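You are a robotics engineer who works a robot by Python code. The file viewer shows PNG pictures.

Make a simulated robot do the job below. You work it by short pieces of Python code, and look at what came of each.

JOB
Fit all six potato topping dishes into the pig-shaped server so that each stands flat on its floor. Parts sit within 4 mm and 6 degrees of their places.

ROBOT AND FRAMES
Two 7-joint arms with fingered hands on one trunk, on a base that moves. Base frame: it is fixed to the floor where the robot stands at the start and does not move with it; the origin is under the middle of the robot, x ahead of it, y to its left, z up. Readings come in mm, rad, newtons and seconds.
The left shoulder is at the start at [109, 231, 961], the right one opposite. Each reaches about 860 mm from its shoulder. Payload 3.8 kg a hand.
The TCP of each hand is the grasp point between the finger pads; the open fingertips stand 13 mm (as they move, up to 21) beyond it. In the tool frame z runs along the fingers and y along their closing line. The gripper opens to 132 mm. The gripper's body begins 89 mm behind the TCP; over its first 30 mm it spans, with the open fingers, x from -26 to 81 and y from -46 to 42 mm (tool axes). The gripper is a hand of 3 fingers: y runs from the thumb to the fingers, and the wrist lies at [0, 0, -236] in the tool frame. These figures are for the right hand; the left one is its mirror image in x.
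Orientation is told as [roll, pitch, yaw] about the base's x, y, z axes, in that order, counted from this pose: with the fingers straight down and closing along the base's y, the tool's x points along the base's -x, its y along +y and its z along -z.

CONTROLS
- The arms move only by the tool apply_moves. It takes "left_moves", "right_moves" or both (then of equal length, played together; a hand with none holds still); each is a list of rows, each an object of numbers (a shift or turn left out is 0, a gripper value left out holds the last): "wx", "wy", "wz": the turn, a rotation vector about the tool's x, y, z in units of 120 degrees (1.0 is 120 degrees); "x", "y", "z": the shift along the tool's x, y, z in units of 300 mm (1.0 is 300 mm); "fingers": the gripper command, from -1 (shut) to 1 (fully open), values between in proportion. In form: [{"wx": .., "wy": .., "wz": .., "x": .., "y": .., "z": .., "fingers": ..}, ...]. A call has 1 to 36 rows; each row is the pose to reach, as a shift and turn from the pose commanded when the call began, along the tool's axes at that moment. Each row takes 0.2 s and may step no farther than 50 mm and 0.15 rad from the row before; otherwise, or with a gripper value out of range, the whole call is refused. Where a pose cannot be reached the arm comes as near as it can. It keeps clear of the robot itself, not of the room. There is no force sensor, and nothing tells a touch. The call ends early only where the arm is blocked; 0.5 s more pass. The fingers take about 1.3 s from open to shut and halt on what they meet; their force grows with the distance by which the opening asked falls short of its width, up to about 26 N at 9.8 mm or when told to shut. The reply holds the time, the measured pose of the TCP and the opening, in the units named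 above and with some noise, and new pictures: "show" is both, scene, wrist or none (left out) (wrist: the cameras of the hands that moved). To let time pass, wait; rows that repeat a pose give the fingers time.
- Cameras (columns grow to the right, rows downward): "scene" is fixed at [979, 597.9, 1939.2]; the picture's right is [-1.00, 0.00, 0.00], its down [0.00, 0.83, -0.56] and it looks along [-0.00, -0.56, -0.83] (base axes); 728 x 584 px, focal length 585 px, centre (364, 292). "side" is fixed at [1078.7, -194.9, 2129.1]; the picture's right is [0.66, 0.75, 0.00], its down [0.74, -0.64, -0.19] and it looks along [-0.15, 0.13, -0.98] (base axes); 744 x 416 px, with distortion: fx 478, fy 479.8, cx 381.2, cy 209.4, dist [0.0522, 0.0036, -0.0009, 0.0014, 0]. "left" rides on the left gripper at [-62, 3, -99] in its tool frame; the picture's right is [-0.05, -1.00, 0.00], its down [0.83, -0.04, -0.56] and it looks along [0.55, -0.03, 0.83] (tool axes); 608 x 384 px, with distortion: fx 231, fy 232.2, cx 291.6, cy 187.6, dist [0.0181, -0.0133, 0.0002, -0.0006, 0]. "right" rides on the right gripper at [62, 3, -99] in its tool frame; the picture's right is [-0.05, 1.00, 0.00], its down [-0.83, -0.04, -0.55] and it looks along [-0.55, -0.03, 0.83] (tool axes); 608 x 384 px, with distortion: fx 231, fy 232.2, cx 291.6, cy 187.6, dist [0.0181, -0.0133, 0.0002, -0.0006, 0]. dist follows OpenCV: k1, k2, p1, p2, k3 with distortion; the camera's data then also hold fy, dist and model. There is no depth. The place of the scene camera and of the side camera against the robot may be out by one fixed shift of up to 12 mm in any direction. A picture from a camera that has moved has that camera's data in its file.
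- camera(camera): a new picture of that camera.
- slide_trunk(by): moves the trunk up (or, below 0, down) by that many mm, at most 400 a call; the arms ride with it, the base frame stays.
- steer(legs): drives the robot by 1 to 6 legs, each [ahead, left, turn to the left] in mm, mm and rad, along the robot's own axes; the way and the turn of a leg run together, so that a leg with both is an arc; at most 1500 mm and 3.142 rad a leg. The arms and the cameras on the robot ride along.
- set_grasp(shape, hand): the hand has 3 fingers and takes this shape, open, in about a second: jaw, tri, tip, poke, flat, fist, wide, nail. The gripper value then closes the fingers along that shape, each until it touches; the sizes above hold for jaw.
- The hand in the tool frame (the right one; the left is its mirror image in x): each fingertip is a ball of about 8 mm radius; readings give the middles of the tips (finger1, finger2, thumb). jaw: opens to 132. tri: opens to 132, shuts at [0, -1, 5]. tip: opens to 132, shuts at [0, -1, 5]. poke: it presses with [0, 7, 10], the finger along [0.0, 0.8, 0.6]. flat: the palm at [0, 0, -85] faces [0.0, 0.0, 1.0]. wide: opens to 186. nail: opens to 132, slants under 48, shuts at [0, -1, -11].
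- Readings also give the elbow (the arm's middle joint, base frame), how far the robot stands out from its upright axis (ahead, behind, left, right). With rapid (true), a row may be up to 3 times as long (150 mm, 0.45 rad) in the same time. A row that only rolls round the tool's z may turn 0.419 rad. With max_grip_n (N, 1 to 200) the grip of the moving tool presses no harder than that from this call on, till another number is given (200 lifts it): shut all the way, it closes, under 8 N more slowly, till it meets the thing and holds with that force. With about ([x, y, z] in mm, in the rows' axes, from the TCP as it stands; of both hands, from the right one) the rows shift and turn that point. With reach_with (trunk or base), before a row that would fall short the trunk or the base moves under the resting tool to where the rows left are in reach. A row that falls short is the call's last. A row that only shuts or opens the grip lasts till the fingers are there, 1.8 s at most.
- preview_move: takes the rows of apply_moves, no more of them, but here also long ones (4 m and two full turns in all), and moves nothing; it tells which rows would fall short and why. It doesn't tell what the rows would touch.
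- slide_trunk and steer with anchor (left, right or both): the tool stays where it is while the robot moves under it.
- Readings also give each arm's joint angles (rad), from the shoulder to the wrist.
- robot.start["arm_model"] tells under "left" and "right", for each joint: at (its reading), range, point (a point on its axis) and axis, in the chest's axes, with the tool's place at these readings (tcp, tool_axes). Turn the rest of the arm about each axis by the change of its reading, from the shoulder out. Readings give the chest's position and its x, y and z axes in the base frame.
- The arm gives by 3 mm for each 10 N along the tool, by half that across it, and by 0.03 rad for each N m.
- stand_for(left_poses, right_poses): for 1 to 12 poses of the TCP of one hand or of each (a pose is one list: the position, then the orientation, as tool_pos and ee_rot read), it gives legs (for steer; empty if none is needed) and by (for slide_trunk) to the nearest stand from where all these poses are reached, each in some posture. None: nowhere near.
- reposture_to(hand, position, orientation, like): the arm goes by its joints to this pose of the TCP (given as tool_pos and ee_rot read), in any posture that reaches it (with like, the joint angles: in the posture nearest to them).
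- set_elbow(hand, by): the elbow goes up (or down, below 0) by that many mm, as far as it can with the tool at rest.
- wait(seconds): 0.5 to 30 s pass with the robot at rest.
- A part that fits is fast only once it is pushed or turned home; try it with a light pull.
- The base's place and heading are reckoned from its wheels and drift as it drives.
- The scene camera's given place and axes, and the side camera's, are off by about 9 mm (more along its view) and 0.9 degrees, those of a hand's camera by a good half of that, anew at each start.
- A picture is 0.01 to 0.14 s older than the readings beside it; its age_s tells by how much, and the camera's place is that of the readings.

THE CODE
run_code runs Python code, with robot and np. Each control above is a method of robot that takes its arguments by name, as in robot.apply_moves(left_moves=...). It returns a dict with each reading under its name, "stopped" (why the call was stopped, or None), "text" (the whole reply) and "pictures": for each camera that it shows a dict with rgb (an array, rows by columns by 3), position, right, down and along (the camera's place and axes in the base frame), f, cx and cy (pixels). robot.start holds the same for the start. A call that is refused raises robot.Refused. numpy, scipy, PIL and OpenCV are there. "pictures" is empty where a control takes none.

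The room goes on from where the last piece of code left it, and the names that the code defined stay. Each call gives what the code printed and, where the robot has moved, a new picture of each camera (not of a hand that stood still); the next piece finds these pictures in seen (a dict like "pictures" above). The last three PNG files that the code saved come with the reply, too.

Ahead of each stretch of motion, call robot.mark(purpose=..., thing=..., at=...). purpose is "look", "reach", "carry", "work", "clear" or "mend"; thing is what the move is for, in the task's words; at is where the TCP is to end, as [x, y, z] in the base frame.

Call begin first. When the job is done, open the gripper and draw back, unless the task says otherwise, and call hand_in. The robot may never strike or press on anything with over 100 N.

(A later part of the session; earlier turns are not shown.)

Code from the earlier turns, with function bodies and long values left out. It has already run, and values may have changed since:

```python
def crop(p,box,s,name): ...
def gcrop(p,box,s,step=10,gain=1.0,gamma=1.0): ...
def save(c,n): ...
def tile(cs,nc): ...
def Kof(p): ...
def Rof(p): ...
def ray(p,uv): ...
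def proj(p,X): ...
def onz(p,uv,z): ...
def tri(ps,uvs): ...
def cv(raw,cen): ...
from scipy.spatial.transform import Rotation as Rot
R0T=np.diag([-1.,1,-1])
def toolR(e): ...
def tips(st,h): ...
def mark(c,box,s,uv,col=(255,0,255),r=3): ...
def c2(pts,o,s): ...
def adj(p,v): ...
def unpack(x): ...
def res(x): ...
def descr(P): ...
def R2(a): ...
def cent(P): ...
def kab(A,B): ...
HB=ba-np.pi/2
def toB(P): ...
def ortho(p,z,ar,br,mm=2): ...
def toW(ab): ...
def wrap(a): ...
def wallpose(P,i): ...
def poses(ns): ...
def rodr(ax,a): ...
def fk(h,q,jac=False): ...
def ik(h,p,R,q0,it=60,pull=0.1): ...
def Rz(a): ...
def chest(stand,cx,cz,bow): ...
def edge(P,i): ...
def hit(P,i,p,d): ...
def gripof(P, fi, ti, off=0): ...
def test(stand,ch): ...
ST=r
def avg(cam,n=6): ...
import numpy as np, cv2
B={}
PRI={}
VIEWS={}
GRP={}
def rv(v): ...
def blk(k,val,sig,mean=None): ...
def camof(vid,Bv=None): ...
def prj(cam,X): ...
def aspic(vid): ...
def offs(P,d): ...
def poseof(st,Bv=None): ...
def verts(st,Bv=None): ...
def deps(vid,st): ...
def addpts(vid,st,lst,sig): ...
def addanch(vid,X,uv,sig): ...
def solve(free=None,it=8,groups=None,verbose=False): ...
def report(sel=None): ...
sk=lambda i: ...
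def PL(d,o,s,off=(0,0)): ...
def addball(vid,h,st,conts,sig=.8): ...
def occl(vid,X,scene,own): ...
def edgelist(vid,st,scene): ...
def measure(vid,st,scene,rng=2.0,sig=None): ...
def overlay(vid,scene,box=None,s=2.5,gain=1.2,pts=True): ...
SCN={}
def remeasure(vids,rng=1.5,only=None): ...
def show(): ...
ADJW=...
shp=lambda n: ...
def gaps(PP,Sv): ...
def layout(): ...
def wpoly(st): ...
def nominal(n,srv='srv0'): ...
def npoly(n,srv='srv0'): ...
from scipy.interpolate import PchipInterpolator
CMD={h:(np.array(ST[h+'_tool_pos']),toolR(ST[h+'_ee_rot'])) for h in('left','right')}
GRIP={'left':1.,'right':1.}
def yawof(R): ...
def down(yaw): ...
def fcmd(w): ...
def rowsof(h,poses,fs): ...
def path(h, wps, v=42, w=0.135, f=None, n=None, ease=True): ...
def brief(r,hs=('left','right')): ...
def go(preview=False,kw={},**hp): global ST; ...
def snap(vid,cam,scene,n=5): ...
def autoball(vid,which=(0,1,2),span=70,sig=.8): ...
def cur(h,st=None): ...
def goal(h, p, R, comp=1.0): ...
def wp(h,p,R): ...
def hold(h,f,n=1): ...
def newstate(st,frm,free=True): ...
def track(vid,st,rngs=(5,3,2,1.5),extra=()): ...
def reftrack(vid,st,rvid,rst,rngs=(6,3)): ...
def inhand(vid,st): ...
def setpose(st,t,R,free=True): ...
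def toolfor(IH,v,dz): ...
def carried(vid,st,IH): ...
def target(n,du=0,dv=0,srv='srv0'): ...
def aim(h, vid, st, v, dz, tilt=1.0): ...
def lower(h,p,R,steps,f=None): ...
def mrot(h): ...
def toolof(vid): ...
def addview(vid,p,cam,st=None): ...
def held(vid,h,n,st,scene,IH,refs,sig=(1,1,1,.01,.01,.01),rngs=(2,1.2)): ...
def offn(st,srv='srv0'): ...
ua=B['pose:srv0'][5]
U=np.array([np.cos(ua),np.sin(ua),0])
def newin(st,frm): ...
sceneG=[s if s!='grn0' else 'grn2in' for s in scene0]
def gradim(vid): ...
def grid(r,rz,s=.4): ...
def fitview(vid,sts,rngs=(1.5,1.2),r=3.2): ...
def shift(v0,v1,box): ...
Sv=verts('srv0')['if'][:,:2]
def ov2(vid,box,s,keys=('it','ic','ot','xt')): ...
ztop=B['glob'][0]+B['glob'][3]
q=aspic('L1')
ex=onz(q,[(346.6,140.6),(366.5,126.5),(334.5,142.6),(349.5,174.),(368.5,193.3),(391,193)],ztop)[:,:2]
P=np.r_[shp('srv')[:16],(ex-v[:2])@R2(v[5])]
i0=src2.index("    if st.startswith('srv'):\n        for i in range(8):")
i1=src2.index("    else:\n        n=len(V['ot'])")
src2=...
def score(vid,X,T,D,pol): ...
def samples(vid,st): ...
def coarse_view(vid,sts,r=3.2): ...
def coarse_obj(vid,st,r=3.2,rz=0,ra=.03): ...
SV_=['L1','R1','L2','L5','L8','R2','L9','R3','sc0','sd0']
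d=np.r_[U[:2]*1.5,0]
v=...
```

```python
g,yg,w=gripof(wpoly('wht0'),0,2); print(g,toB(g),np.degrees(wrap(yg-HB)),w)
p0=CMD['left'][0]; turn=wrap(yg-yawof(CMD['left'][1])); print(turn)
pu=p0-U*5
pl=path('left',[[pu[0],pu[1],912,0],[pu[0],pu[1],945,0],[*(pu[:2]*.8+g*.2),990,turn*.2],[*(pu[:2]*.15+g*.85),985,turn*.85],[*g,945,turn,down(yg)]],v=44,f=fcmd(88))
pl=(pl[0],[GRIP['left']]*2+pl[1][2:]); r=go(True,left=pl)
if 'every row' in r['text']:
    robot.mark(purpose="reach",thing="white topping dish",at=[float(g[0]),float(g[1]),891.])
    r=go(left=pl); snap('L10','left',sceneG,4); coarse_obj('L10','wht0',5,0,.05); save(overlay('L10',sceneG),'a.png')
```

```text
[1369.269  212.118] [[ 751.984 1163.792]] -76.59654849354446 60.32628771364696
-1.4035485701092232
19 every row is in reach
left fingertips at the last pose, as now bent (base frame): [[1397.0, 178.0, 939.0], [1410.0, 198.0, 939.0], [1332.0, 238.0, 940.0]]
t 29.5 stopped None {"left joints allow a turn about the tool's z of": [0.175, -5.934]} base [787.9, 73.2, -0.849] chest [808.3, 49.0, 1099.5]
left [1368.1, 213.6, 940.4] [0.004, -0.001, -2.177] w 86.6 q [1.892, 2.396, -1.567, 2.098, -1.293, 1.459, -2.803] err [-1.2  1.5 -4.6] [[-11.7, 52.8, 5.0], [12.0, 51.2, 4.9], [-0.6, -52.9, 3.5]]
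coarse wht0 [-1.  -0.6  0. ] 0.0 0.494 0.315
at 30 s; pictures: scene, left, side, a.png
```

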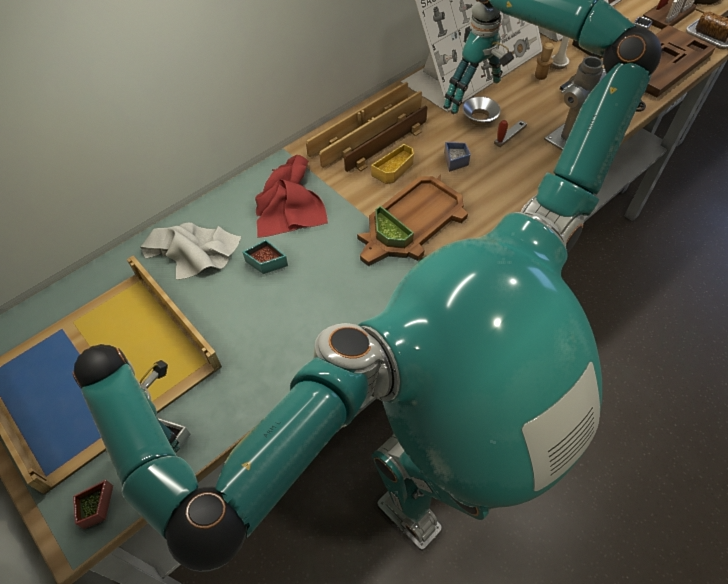

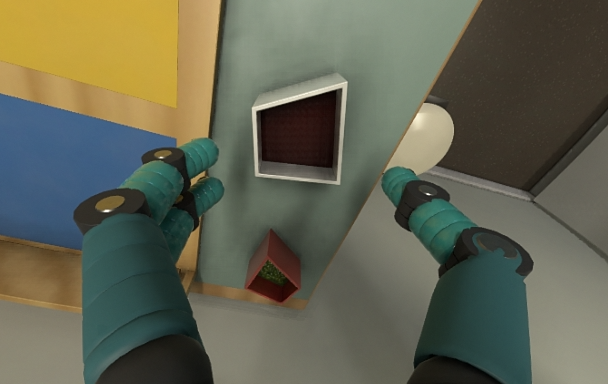

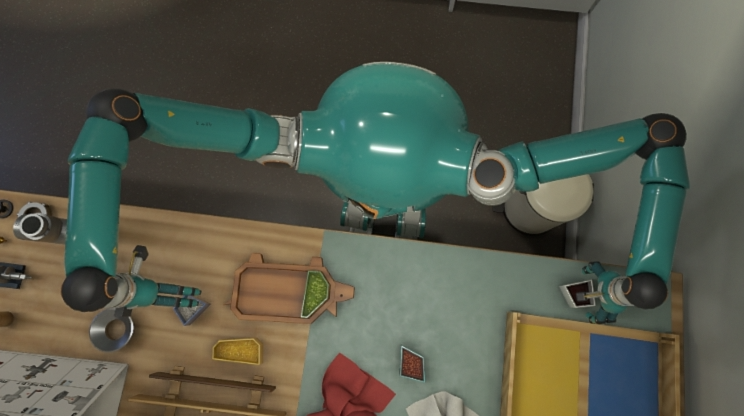

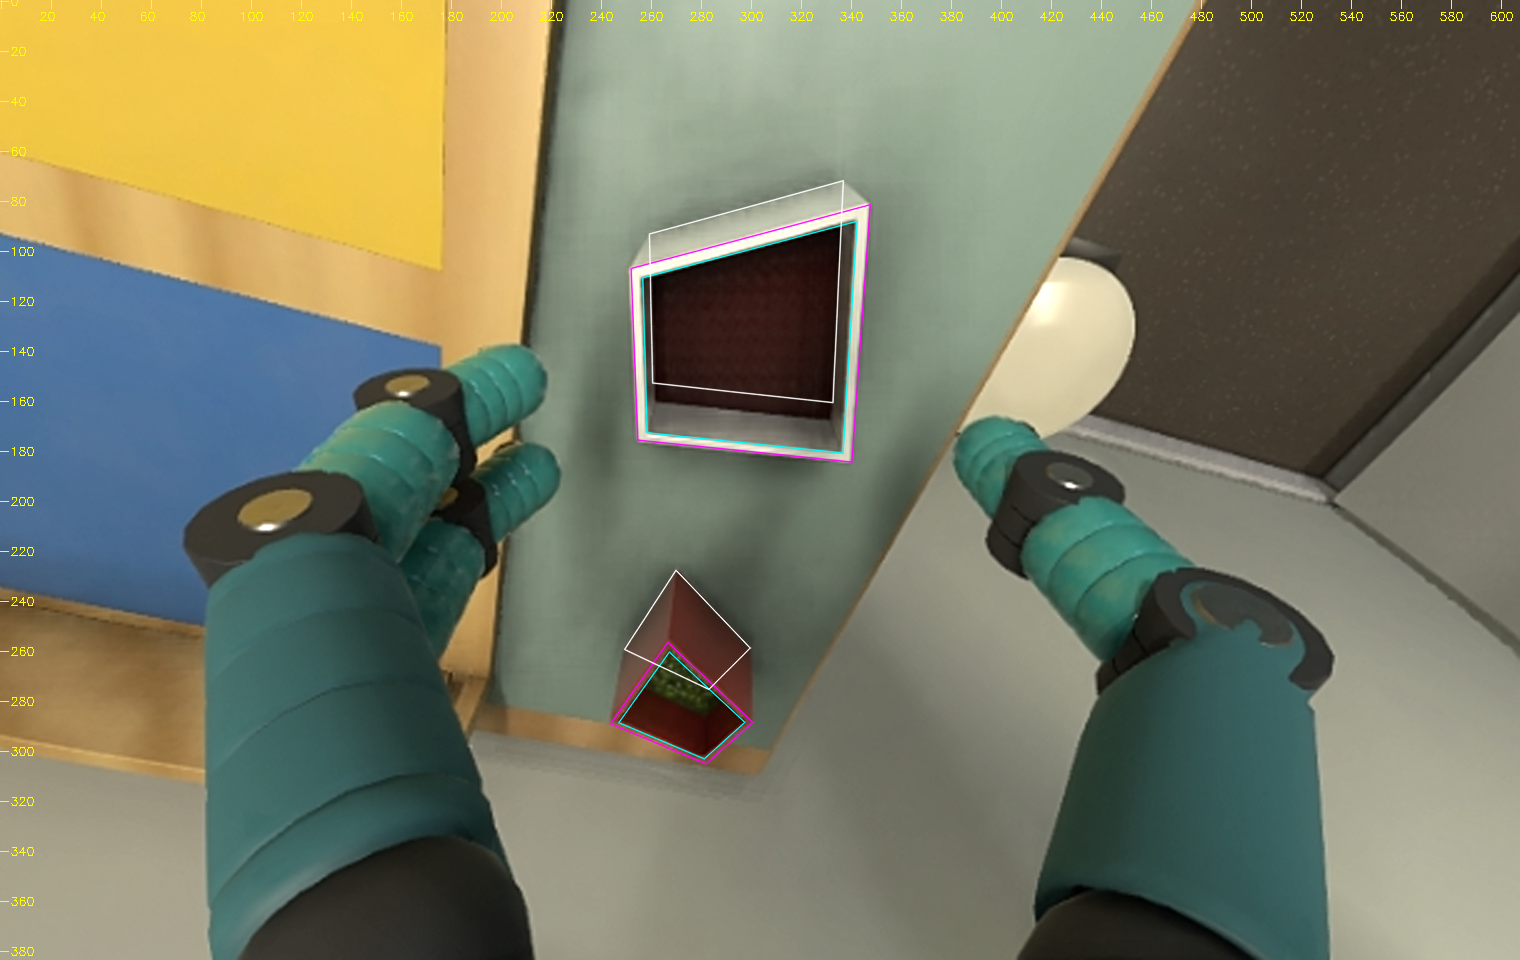

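```python
print('elbow',toB(np.array(ST['left_elbow'])),ST['left_elbow'][2])
for rng in(2,1.5):
    remeasure(['L10'],rng,only=['wht0','red0']); sg=solve(it=3)
autoball('L10'); report(lambda k:k[1]=='L10'); print(B['vp:L10'],toolof('L10')[0],B['glob']); descr(shp('wht'))
g,yg,w=gripof(wpoly('wht0'),0,2); print(g,yg,w)
def goal(h,vid,p,comp=.6): return np.array(p)+comp*(CMD[h][0]-toolof(vid)[0])
p=goal('left','L10',[*g,891]); p[2]=892.5; print(p)
r=go(left=path('left',[wp('left',p,down(yg))],v=22,f=fcmd(78)))
snap('L11','left',sceneG,3); fitview('L11',['wht0','red0'])
t,R=toolof('L11'); print('tool',t,'grip point in tool',R.T@(np.r_[g,t[2]]-t),yawof(R)-yg)
save(overlay('L11',sceneG,(120,0,480,340),3.3),'a.png')
```

```text
elbow [[ 453.477 1162.463]] 1200.3
('ed', 'L10', 'wht0') 54 med 0.08 rms 0.40
('ed', 'L10', 'red0') 30 med 0.35 rms 0.56
('ball', 'L10', '') 21 med 1.06 rms 1.13
[ 0.361  0.501  0.811 -0.002  0.     0.   ] [1368.367  213.522  941.575] [861.573  38.282   2.776  18.816   7.362  13.862   1.53    1.171]
 len [48.785 58.884 71.023 63.62 ] 
 ang [ 93.929 107.297  78.561  80.213] 
 dir [-125.41   161.887   60.448  -39.339] area -3598
[1369.056  211.812] -2.1721284740885927 60.52020147740693
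[1369.597  210.97   892.5  ]
t 30.7 stopped None {"left joints allow a turn about the tool's z of": [0.175, -5.76]} base [787.9, 73.2, -0.849] chest [808.3, 49.1, 1099.7]
left [1368.8, 211.7, 891.4] [0.003, 0.0, -2.171] w 77.3 q [1.862, 2.363, -1.709, 2.117, -1.368, 1.302, -2.779] err [-0.8  0.7 -1.1] [[-12.1, 46.5, 4.2], [12.2, 46.2, 5.2], [-0.1, -48.1, 4.0]]
coarse L11 [ 0.4 -0.4  0.4] 0.475 0.312
L11 vp [ 0.606 -0.05   0.726 -0.004 -0.     0.001]
('ed', 'L11', 'wht0') 64 med 0.33 rms 0.65
('ed', 'L11', 'red0') 33 med 0.37 rms 0.60
tool [1369.455  212.883  891.758] grip point in tool [-1.11   0.274  0.004] 0.002731967025967119
at 31 s; pictures: scene, left, side, a.png
```

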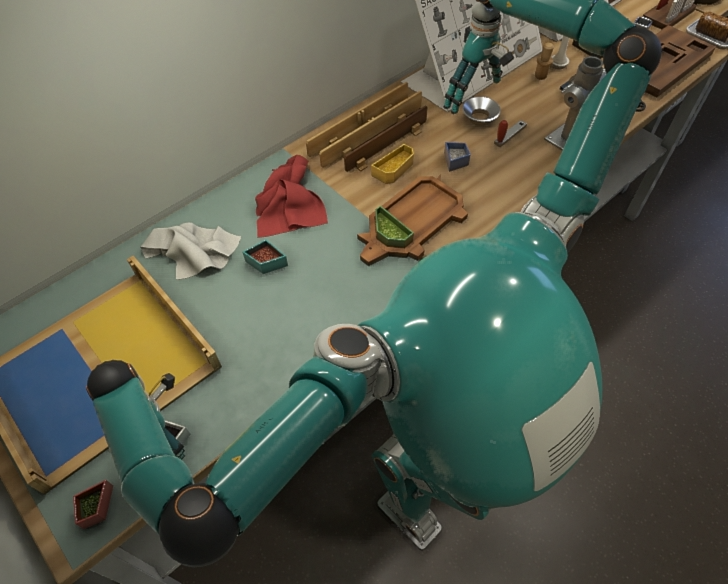

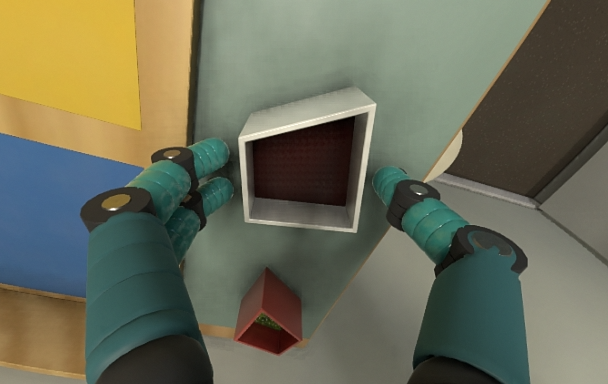

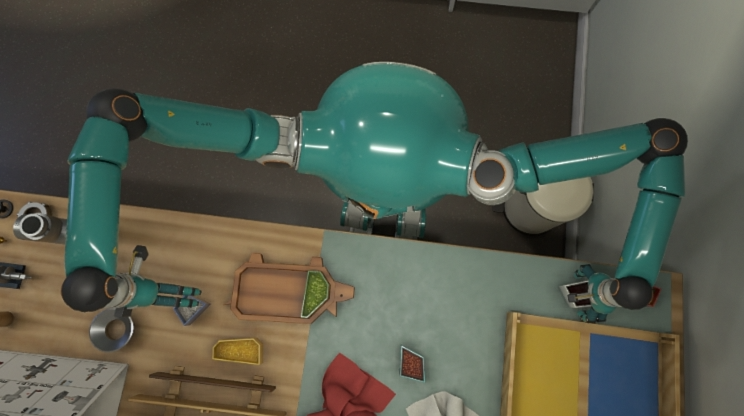

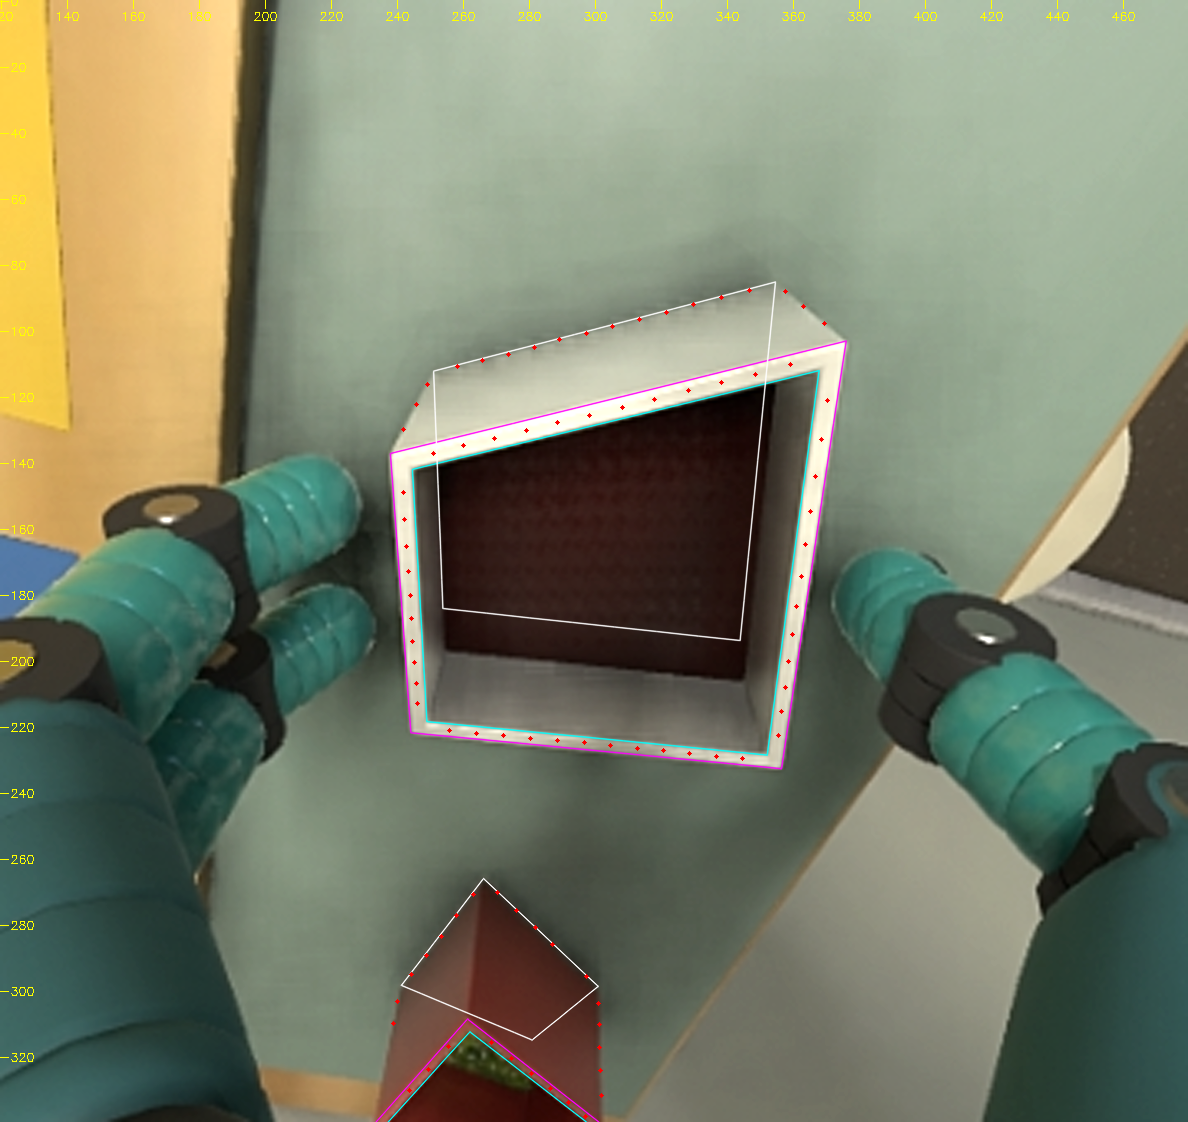

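```python
r=go(left=hold('left',-1.))
for rng in(1.5,): remeasure(['L10','L11'],rng,only=['wht0','red0']); sg=solve(it=3)
LAY=layout()
def sw(scene,n,st): return [st if s[:3]==n else s for s in scene]
newstate('whtA','wht0',False); snap('L12','left',sw(sceneG,'wht','whtA'),3); fitview('L12',['red0'],r=0,rngs=(3,2,1.5)); B['vp:L12']=B['vp:L11']+np.r_[VIEWS['L11']['position']-VIEWS['L12']['position'],0,0,0]
coarse_obj('L12','whtA'); track('L12','whtA',(1.5,1.2)); print(B['pose:wht0']); GRP.pop(('ed','L12','whtA')); GRP.pop(('ed','L12','red0'),None)
IH=inhand('L12','whtA'); print(IH)
pe,_=toolfor(IH,nominal('wht'),0)
pt,Rt=toolfor(IH,target('wht',-8,3),21); p0=CMD['left'][0]; turn=wrap(yawof(Rt)-yawof(CMD['left'][1])); print(pt,turn,Rot.from_matrix(Rt@R0T).as_euler('xyz'))
Rt=down(yawof(Rt))
pl=path('left',[[p0[0],p0[1],925,0],[*(p0[:2]*.85+pt[:2]*.15),975,turn*.15],[*(p0[:2]*.12+pt[:2]*.88),972,turn*.9],[pt[0],pt[1],958,turn],[*pt,turn,Rt]],v=40); r=go(True,left=pl)
for a,_ in pl[0][-8:]: print((a[:2]-pt[:2])@R2(ua),a[2])
```

```text
t 32.3 stopped None {"left joints allow a turn about the tool's z of": [0.175, -5.76]} base [787.9, 73.2, -0.849] chest [808.3, 49.1, 1099.7]
left [1368.8, 211.7, 891.3] [0.003, 0.0, -2.171] w 55.2 q [1.862, 2.363, -1.709, 2.117, -1.368, 1.302, -2.779] err [-0.8  0.7 -1.2] [[-12.1, 34.8, 5.0], [12.0, 34.1, 4.9], [0.5, -37.4, 4.4]]
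gaps [0.517 1.76 ] rms 0.24131795338472972
L12 vp [ 0.106 -0.391  0.236 -0.001  0.     0.   ]
('ed', 'L12', 'red0') 23 med 0.21 rms 0.47
coarse whtA [-0.4  0.4  0. ] 0.0 0.479 0.28
track whtA 45 med 0.25 [1365.164  210.448    0.144    0.006   -0.002    0.013] sd [0.095 0.086 0.102 0.002 0.003 0.002]
[1365.497  209.891   -0.006    0.002   -0.001    0.017]
(array([-3.781, -2.055, 30.142]), array([[ 0.575,  0.818, -0.008],
       [ 0.818, -0.575,  0.006],
       [-0.   , -0.01 , -1.   ]]))
[ 910.697 -359.274  919.979] -0.16568441582317606 [ 0.006 -0.008 -2.338]
23 every row is in reach
left fingertips at the last pose, as now bent (base frame): [[927.0, -392.0, 914.0], [943.0, -375.0, 914.0], [883.0, -333.0, 915.0]]
[187.353  17.903] 973.1966849257286
[149.359  14.273] 972.7892923795164
[111.366  10.642] 972.3245684923991
[73.38   7.012] 971.563584311958
[35.51   3.393] 968.538976967949
[0.005 0.001] 958.1480673272696
[0. 0.] 931.431212506792
[0. 0.] 919.9791303472784
at 32 s; pictures: scene, left, side
```

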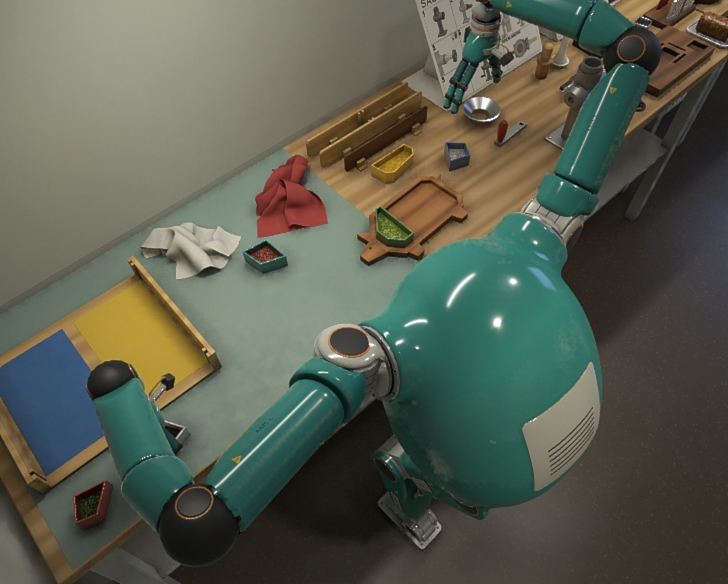

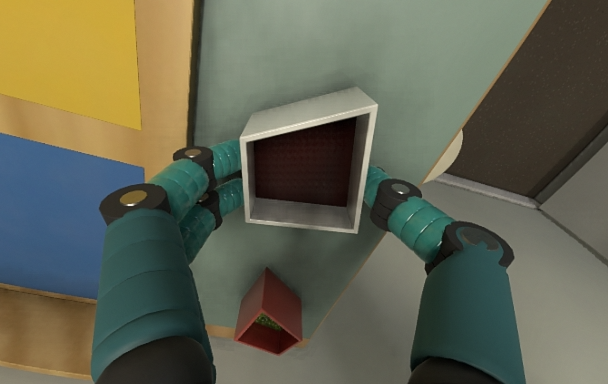

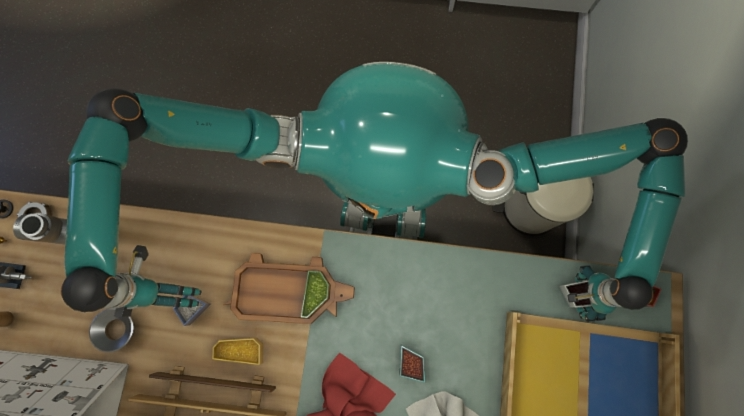

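```python
def path(h,wps,v=42,w=.135,f=None,dec=(.8,.6,.4,.2),acc=(.45,.8),fdelay=0):
    p0,R0=CMD[h]; W=np.array([[*p0,0.]]+[list(a[:4]) for a in wps],float)
    seg=np.maximum(np.linalg.norm(np.diff(W[:,:3],axis=0),axis=1)/v,abs(np.diff(W[:,3]))/w)+1e-6
    I=PchipInterpolator(np.r_[0,np.cumsum(seg)],W); u=np.linspace(0,seg.sum(),600); Q=I(u)
    c=np.r_[0,np.cumsum(np.maximum(np.linalg.norm(np.diff(Q[:,:3],axis=0),axis=1)/v,abs(np.diff(Q[:,3]))/w))]; T=c[-1]
    if T<sum(dec)+sum(acc): vel=np.array([.7]+[1.]*int(np.ceil(max(T-1.6,0)))+[.6,.3])
    else: vel=np.array(list(acc)+[1.]*int(np.ceil(T-sum(dec)-sum(acc)))+list(dec))
    N=len(vel); s=np.cumsum(vel)/vel.sum()*T; Q=I(np.interp(s,c,u))
    Rend=wps[-1][4] if len(wps[-1])>4 else None
    cor=np.zeros(3) if Rend is None else Rot.from_matrix(Rend@(Rz(W[-1,3])@R0).T).as_rotvec()
    poses=[(q[:3],rv(cor*si/max(T,1e-9))@Rz(q[3])@R0) for q,si in zip(Q,s)]
    f1=GRIP[h] if f is None else f
    return poses,list(GRIP[h]+(f1-GRIP[h])*np.clip((np.arange(1,N+1)-fdelay)/max(1,(N-fdelay)*.7),0,1))
pt[2]+=2
robot.mark(purpose="carry",thing="white topping dish",at=[float(x) for x in pe])
pl=path('left',[[p0[0],p0[1],925,0],[*(p0[:2]*.85+pt[:2]*.15),975,turn*.15],[*(p0[:2]*.12+pt[:2]*.88),972,turn*.9],[pt[0],pt[1],956,turn],[*pt,turn,Rt]],v=40); r=go(left=pl)
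def held(vid,h,n,st,scene,IH,refs,sig=(1,1,1,.01,.01,.01),r=1.6,ra=.01):
    scene=sw(scene,n,st); snap(vid,h,scene,4); carried(vid,st,IH); fitview(vid,refs); carried(vid,st,IH); PRI['pose:'+st]=(PRI['pose:'+st][0],np.array(sig,float)); print('pred',B['pose:'+st])
    coarse_obj(vid,st,r,r,ra); track(vid,st,(1.5,1.2)); GRP.pop(('ed',vid,st))
    print('tool',toolof(vid)[0],'cmd',CMD[h][0],'over floor %.1f'%(B['pose:'+st][2]-B['glob'][4])); offn(st); save(overlay(vid,scene),'a.png')
held('L13','left','wht','whtB',sceneG,IH,['srv0','grn2in'])
```

```text
t 37.5 stopped None {"left joints allow a turn about the tool's z of": [1.396, -5.236]} base [787.9, 73.2, -0.849] chest [808.7, 48.1, 1098.6]
left [909.8, -358.9, 920.3] [0.005, -0.001, -2.337] w 54.7 q [2.26, 0.164, -1.417, 1.239, -1.332, 1.491, -1.511] err [-0.9  0.4 -1.7] [[-12.1, 34.8, 5.0], [12.0, 34.1, 4.9], [0.5, -37.4, 4.4]]
coarse L13 [-0.8 -0.8 -0.4] 0.438 0.286
L13 vp [-1.057 -0.942 -0.466 -0.    -0.001  0.002]
('ed', 'L13', 'srv0') 56 med 0.63 rms 0.92
('ed', 'L13', 'grn2in') 13 med 0.73 rms 1.00
pred [ 905.385 -361.234   27.105    0.009   -0.005   -0.15 ]
coarse whtB [-0.  -0.4  0.4] 0.0 0.505 0.349
track whtB 45 med 0.27 [ 905.324 -361.204   27.283    0.013   -0.005   -0.153] sd [0.147 0.107 0.112 0.003 0.005 0.002]
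tool [ 909.387 -359.909  918.745] cmd [ 910.697 -359.274  921.979] over floor 19.9
whtB off nominal (u,v) [-9.09   3.637] deg 0.10
at 38 s; pictures: scene, left, side, a.png
```

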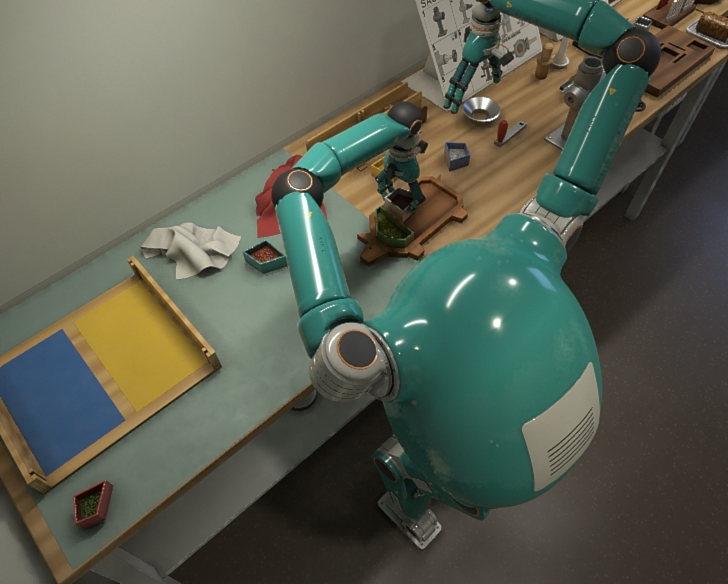

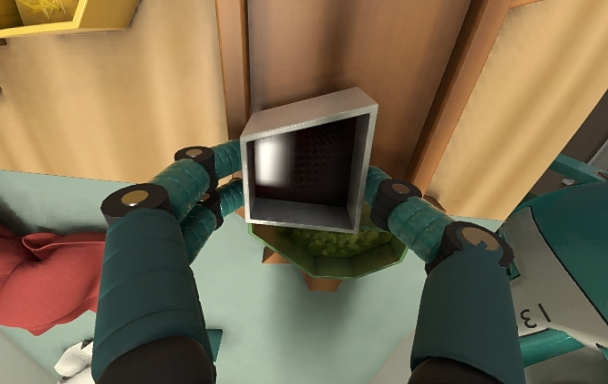

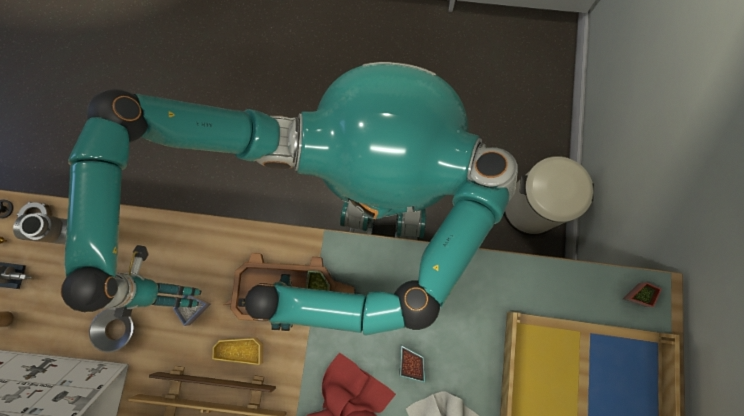

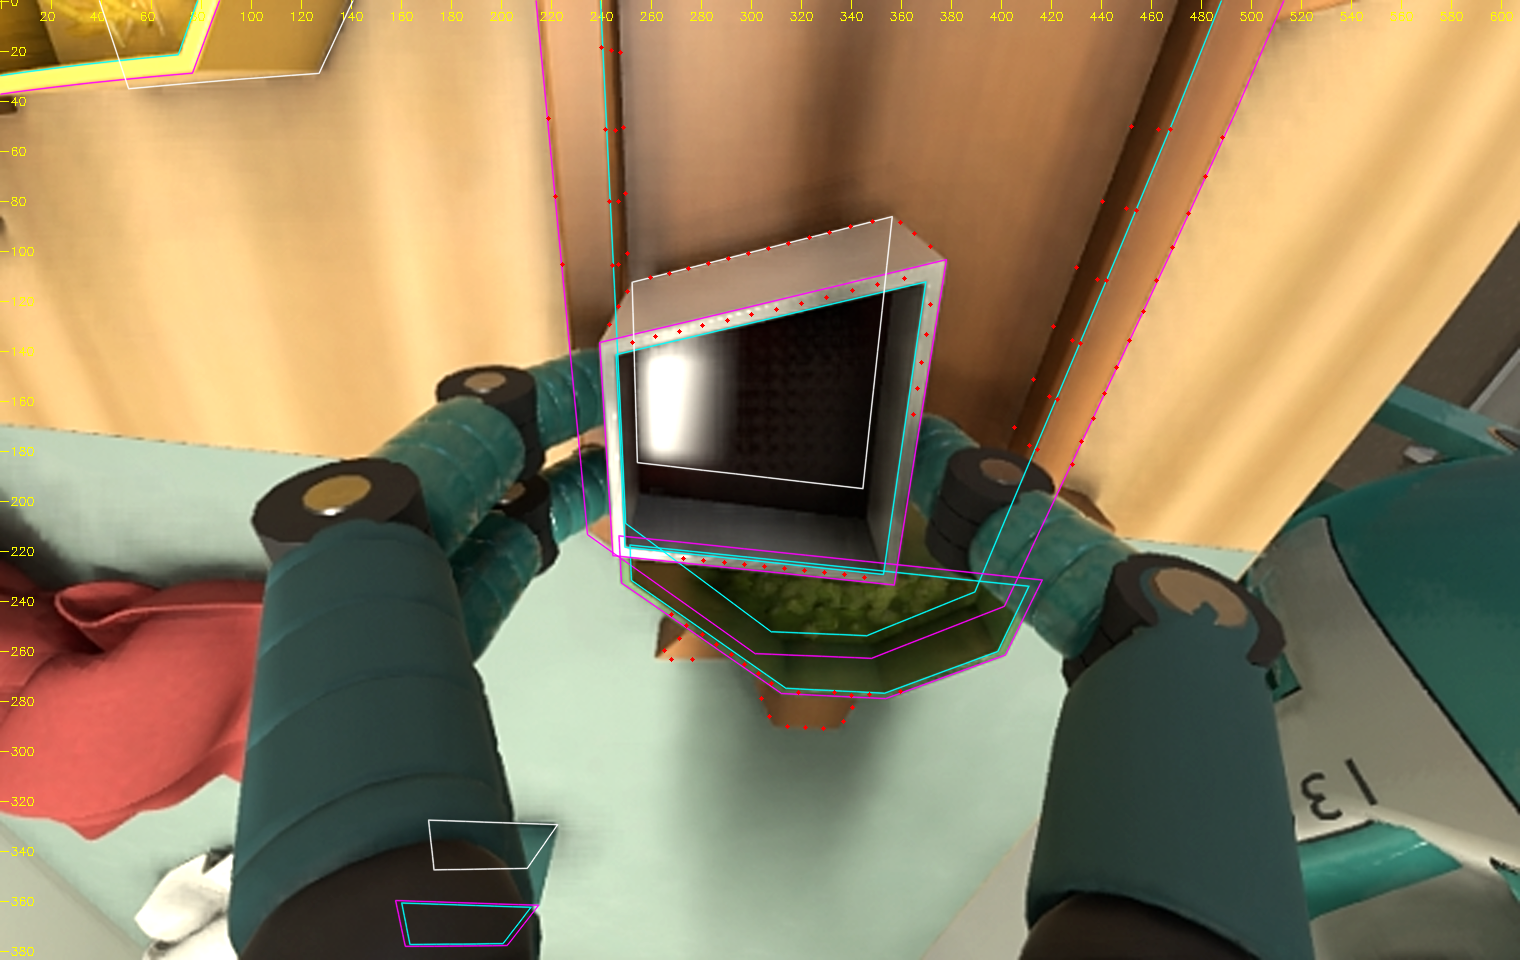

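```python
sg=solve(it=3); GRP.pop(('ed','L13','whtB'),None)
IH=inhand('L13','whtB'); carried('L13','whtB',IH); track('L13','whtB',(1.5,1.2)); GRP.pop(('ed','L13','whtB')); IH=inhand('L13','whtB'); offn('whtB'); print(B['vp:L13'])
p,R=aim('left','L13','whtB',target('wht',.6,-.2),0.3,.7)
r=go(left=lower('left',p,R,[(.05,.3),(.2,.62),(.5,.82),(.8,.92),(1,.97),(1,1)]))
held('L14','left','wht','whtC',sceneG,IH,['srv0','grn2in'])
```

```text
track whtB 45 med 0.23 [ 905.426 -361.133   27.402    0.015   -0.005   -0.154] sd [0.175 0.116 0.115 0.003 0.006 0.003]
whtB off nominal (u,v) [-9.079  3.629] deg 0.05
[-0.878 -0.76  -0.255 -0.    -0.001  0.001]
shift [  9.607   4.578 -19.641] turn [-0.01   0.004 -0.001]
t 38.8 stopped None {"left joints allow a turn about the tool's z of": [1.396, -5.236]} base [787.9, 73.2, -0.849] chest [808.9, 48.2, 1098.6]
left [919.2, -354.1, 901.9] [0.002, -0.013, -2.336] w 54.7 q [2.225, 0.204, -1.435, 1.314, -1.361, 1.449, -1.487] err [-1.1  0.6 -0.4] [[-12.1, 34.8, 5.0], [12.0, 34.1, 4.9], [0.5, -37.4, 4.4]]
coarse L14 [-1.2 -0.4 -0.4] 0.429 0.264
L14 vp [-1.039 -0.735 -0.31   0.001  0.001  0.002]
('ed', 'L14', 'srv0') 55 med 0.70 rms 0.91
('ed', 'L14', 'grn2in') 14 med 0.67 rms 1.08
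pred [ 914.167 -354.514   10.11     0.003    0.003   -0.154]
coarse whtC [-0. -0. -0.] 0.01 0.499 0.35
track whtC 46 med 0.27 [ 914.125 -354.395   10.046    0.005    0.004   -0.154] sd [0.142 0.107 0.111 0.003 0.004 0.002]
tool [ 918.582 -352.761  901.616] cmd [ 920.304 -354.696  902.338] over floor 2.6
whtC off nominal (u,v) [1.816 2.083] deg 0.03
at 39 s; pictures: scene, left, side, a.png
```

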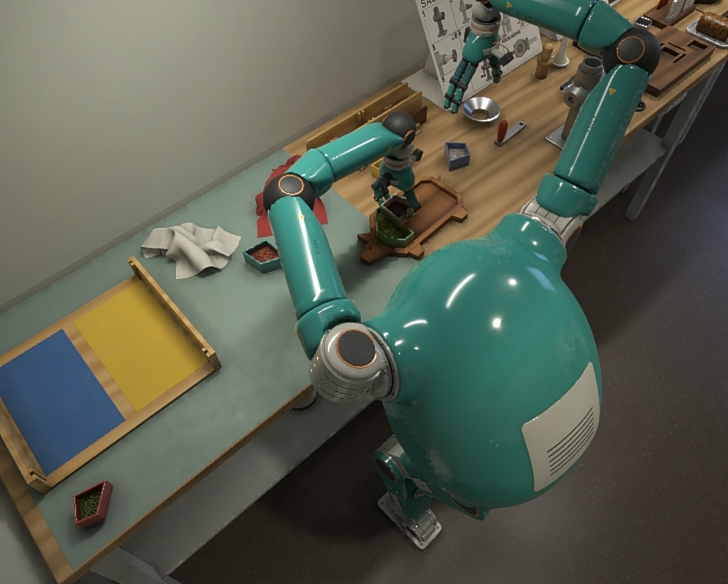

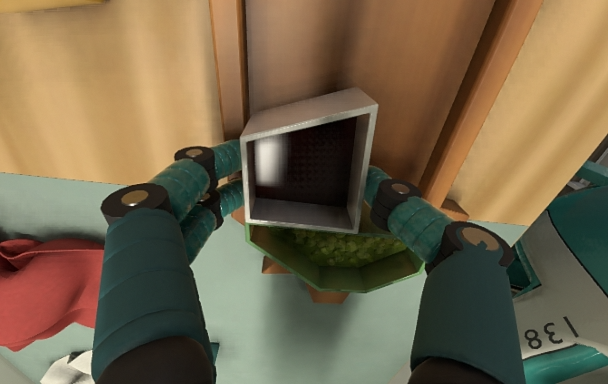

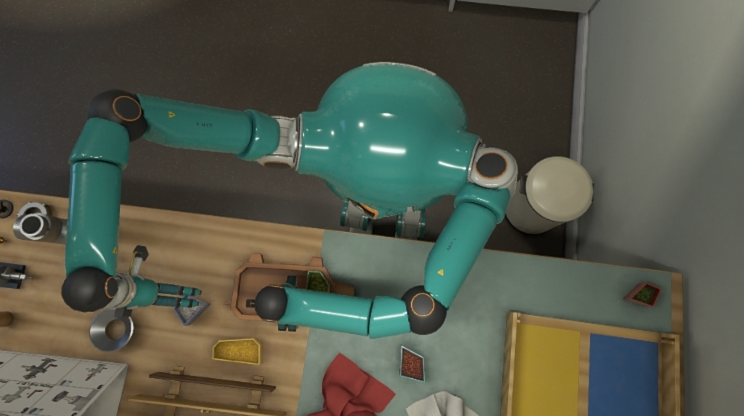

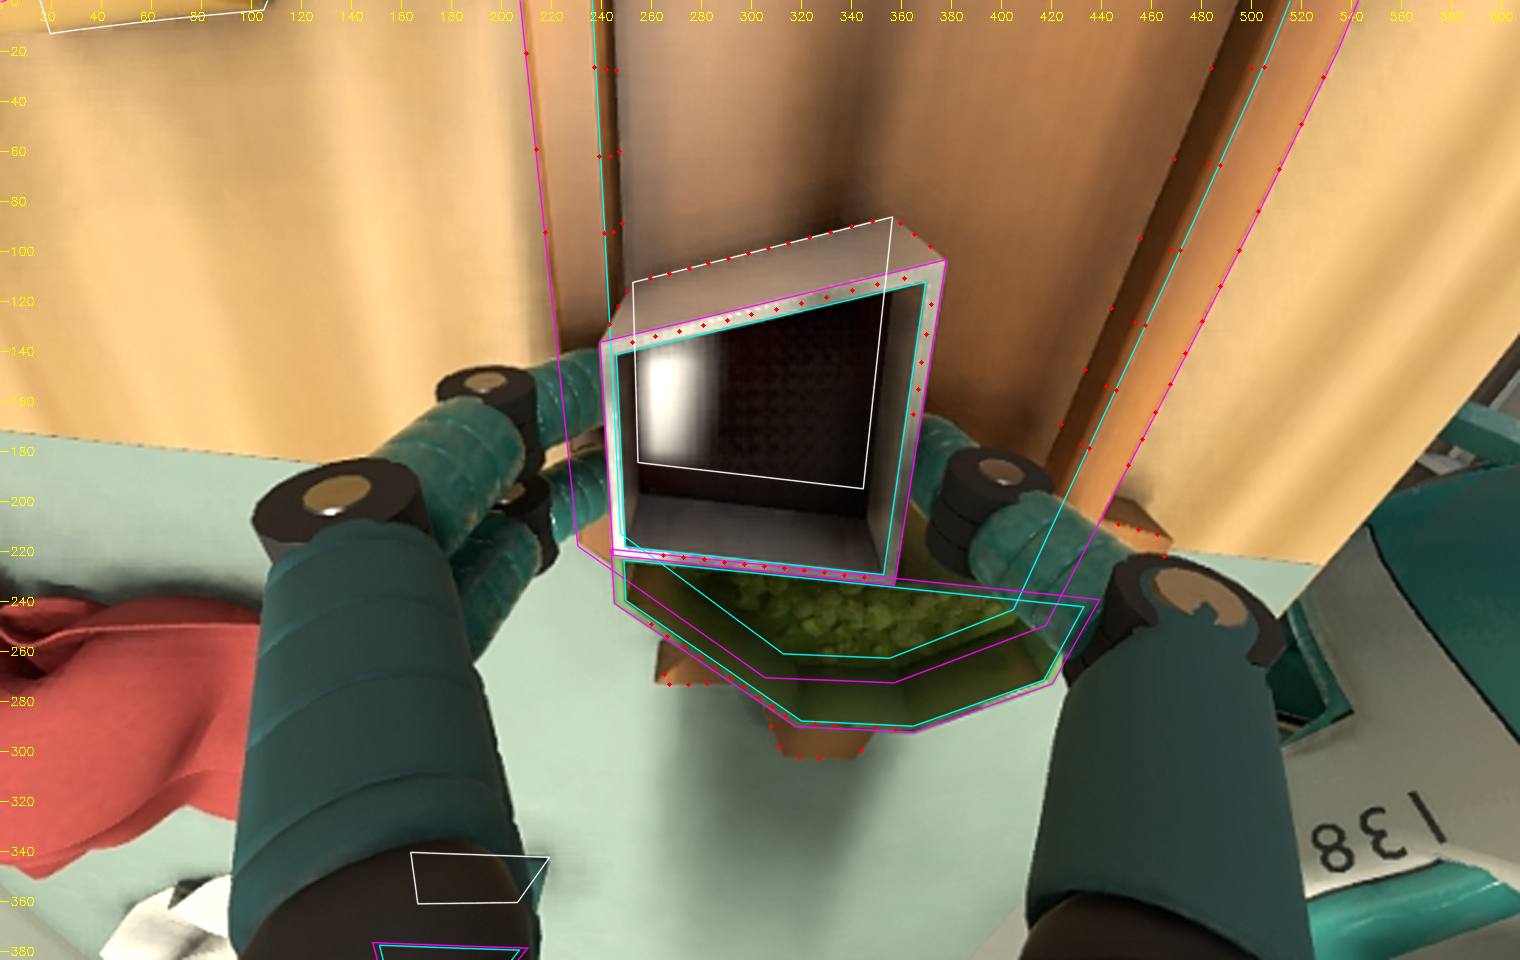

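```python
IH=inhand('L14','whtC')
p,R=aim('left','L14','whtC',target('wht',1.4,-.5),-.8,.7)
r=go(left=lower('left',p,R,[(1,.2),(1,.6),(1,1)]))
held('L15','left','wht','whtD',sceneG,IH,['srv0','grn2in'])
save(gcrop(VIEWS['L15'],(200,60,440,300),5,gain=1.6,gamma=.8),'b.png')
```

```text
shift [ 1.478 -1.99  -3.347] turn [-0.004 -0.003 -0.001]
t 39.7 stopped None {"left joints allow a turn about the tool's z of": [1.396, -5.236]} base [787.9, 73.2, -0.849] chest [808.4, 48.5, 1098.6]
left [919.7, -354.8, 899.9] [0.009, -0.007, -2.342] w 54.8 q [2.222, 0.195, -1.44, 1.299, -1.365, 1.452, -1.503] err [-2.1  1.9  0.9] [[-12.1, 34.8, 5.0], [12.0, 34.1, 4.9], [0.5, -37.4, 4.4]]
coarse L15 [-0.4 -0.4 -1.6] 0.431 0.266
L15 vp [-0.358 -0.391 -1.607  0.    -0.     0.001]
('ed', 'L15', 'srv0') 56 med 0.74 rms 0.93
('ed', 'L15', 'grn2in') 12 med 0.71 rms 0.99
pred [ 915.884 -356.349    7.088    0.008   -0.002   -0.16 ]
coarse whtD [-0. -0. -0.] 0.0 0.47 0.322
track whtD 40 med 0.15 [ 915.749 -356.13     7.149    0.008   -0.004   -0.159] sd [0.146 0.127 0.116 0.003 0.005 0.003]
tool [ 920.167 -354.82   898.689] cmd [ 921.782 -356.686  898.992] over floor -0.3
whtD off nominal (u,v) [ 1.702 -0.291] deg -0.25
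at 40 s; pictures: scene, side, a.png, b.png
```

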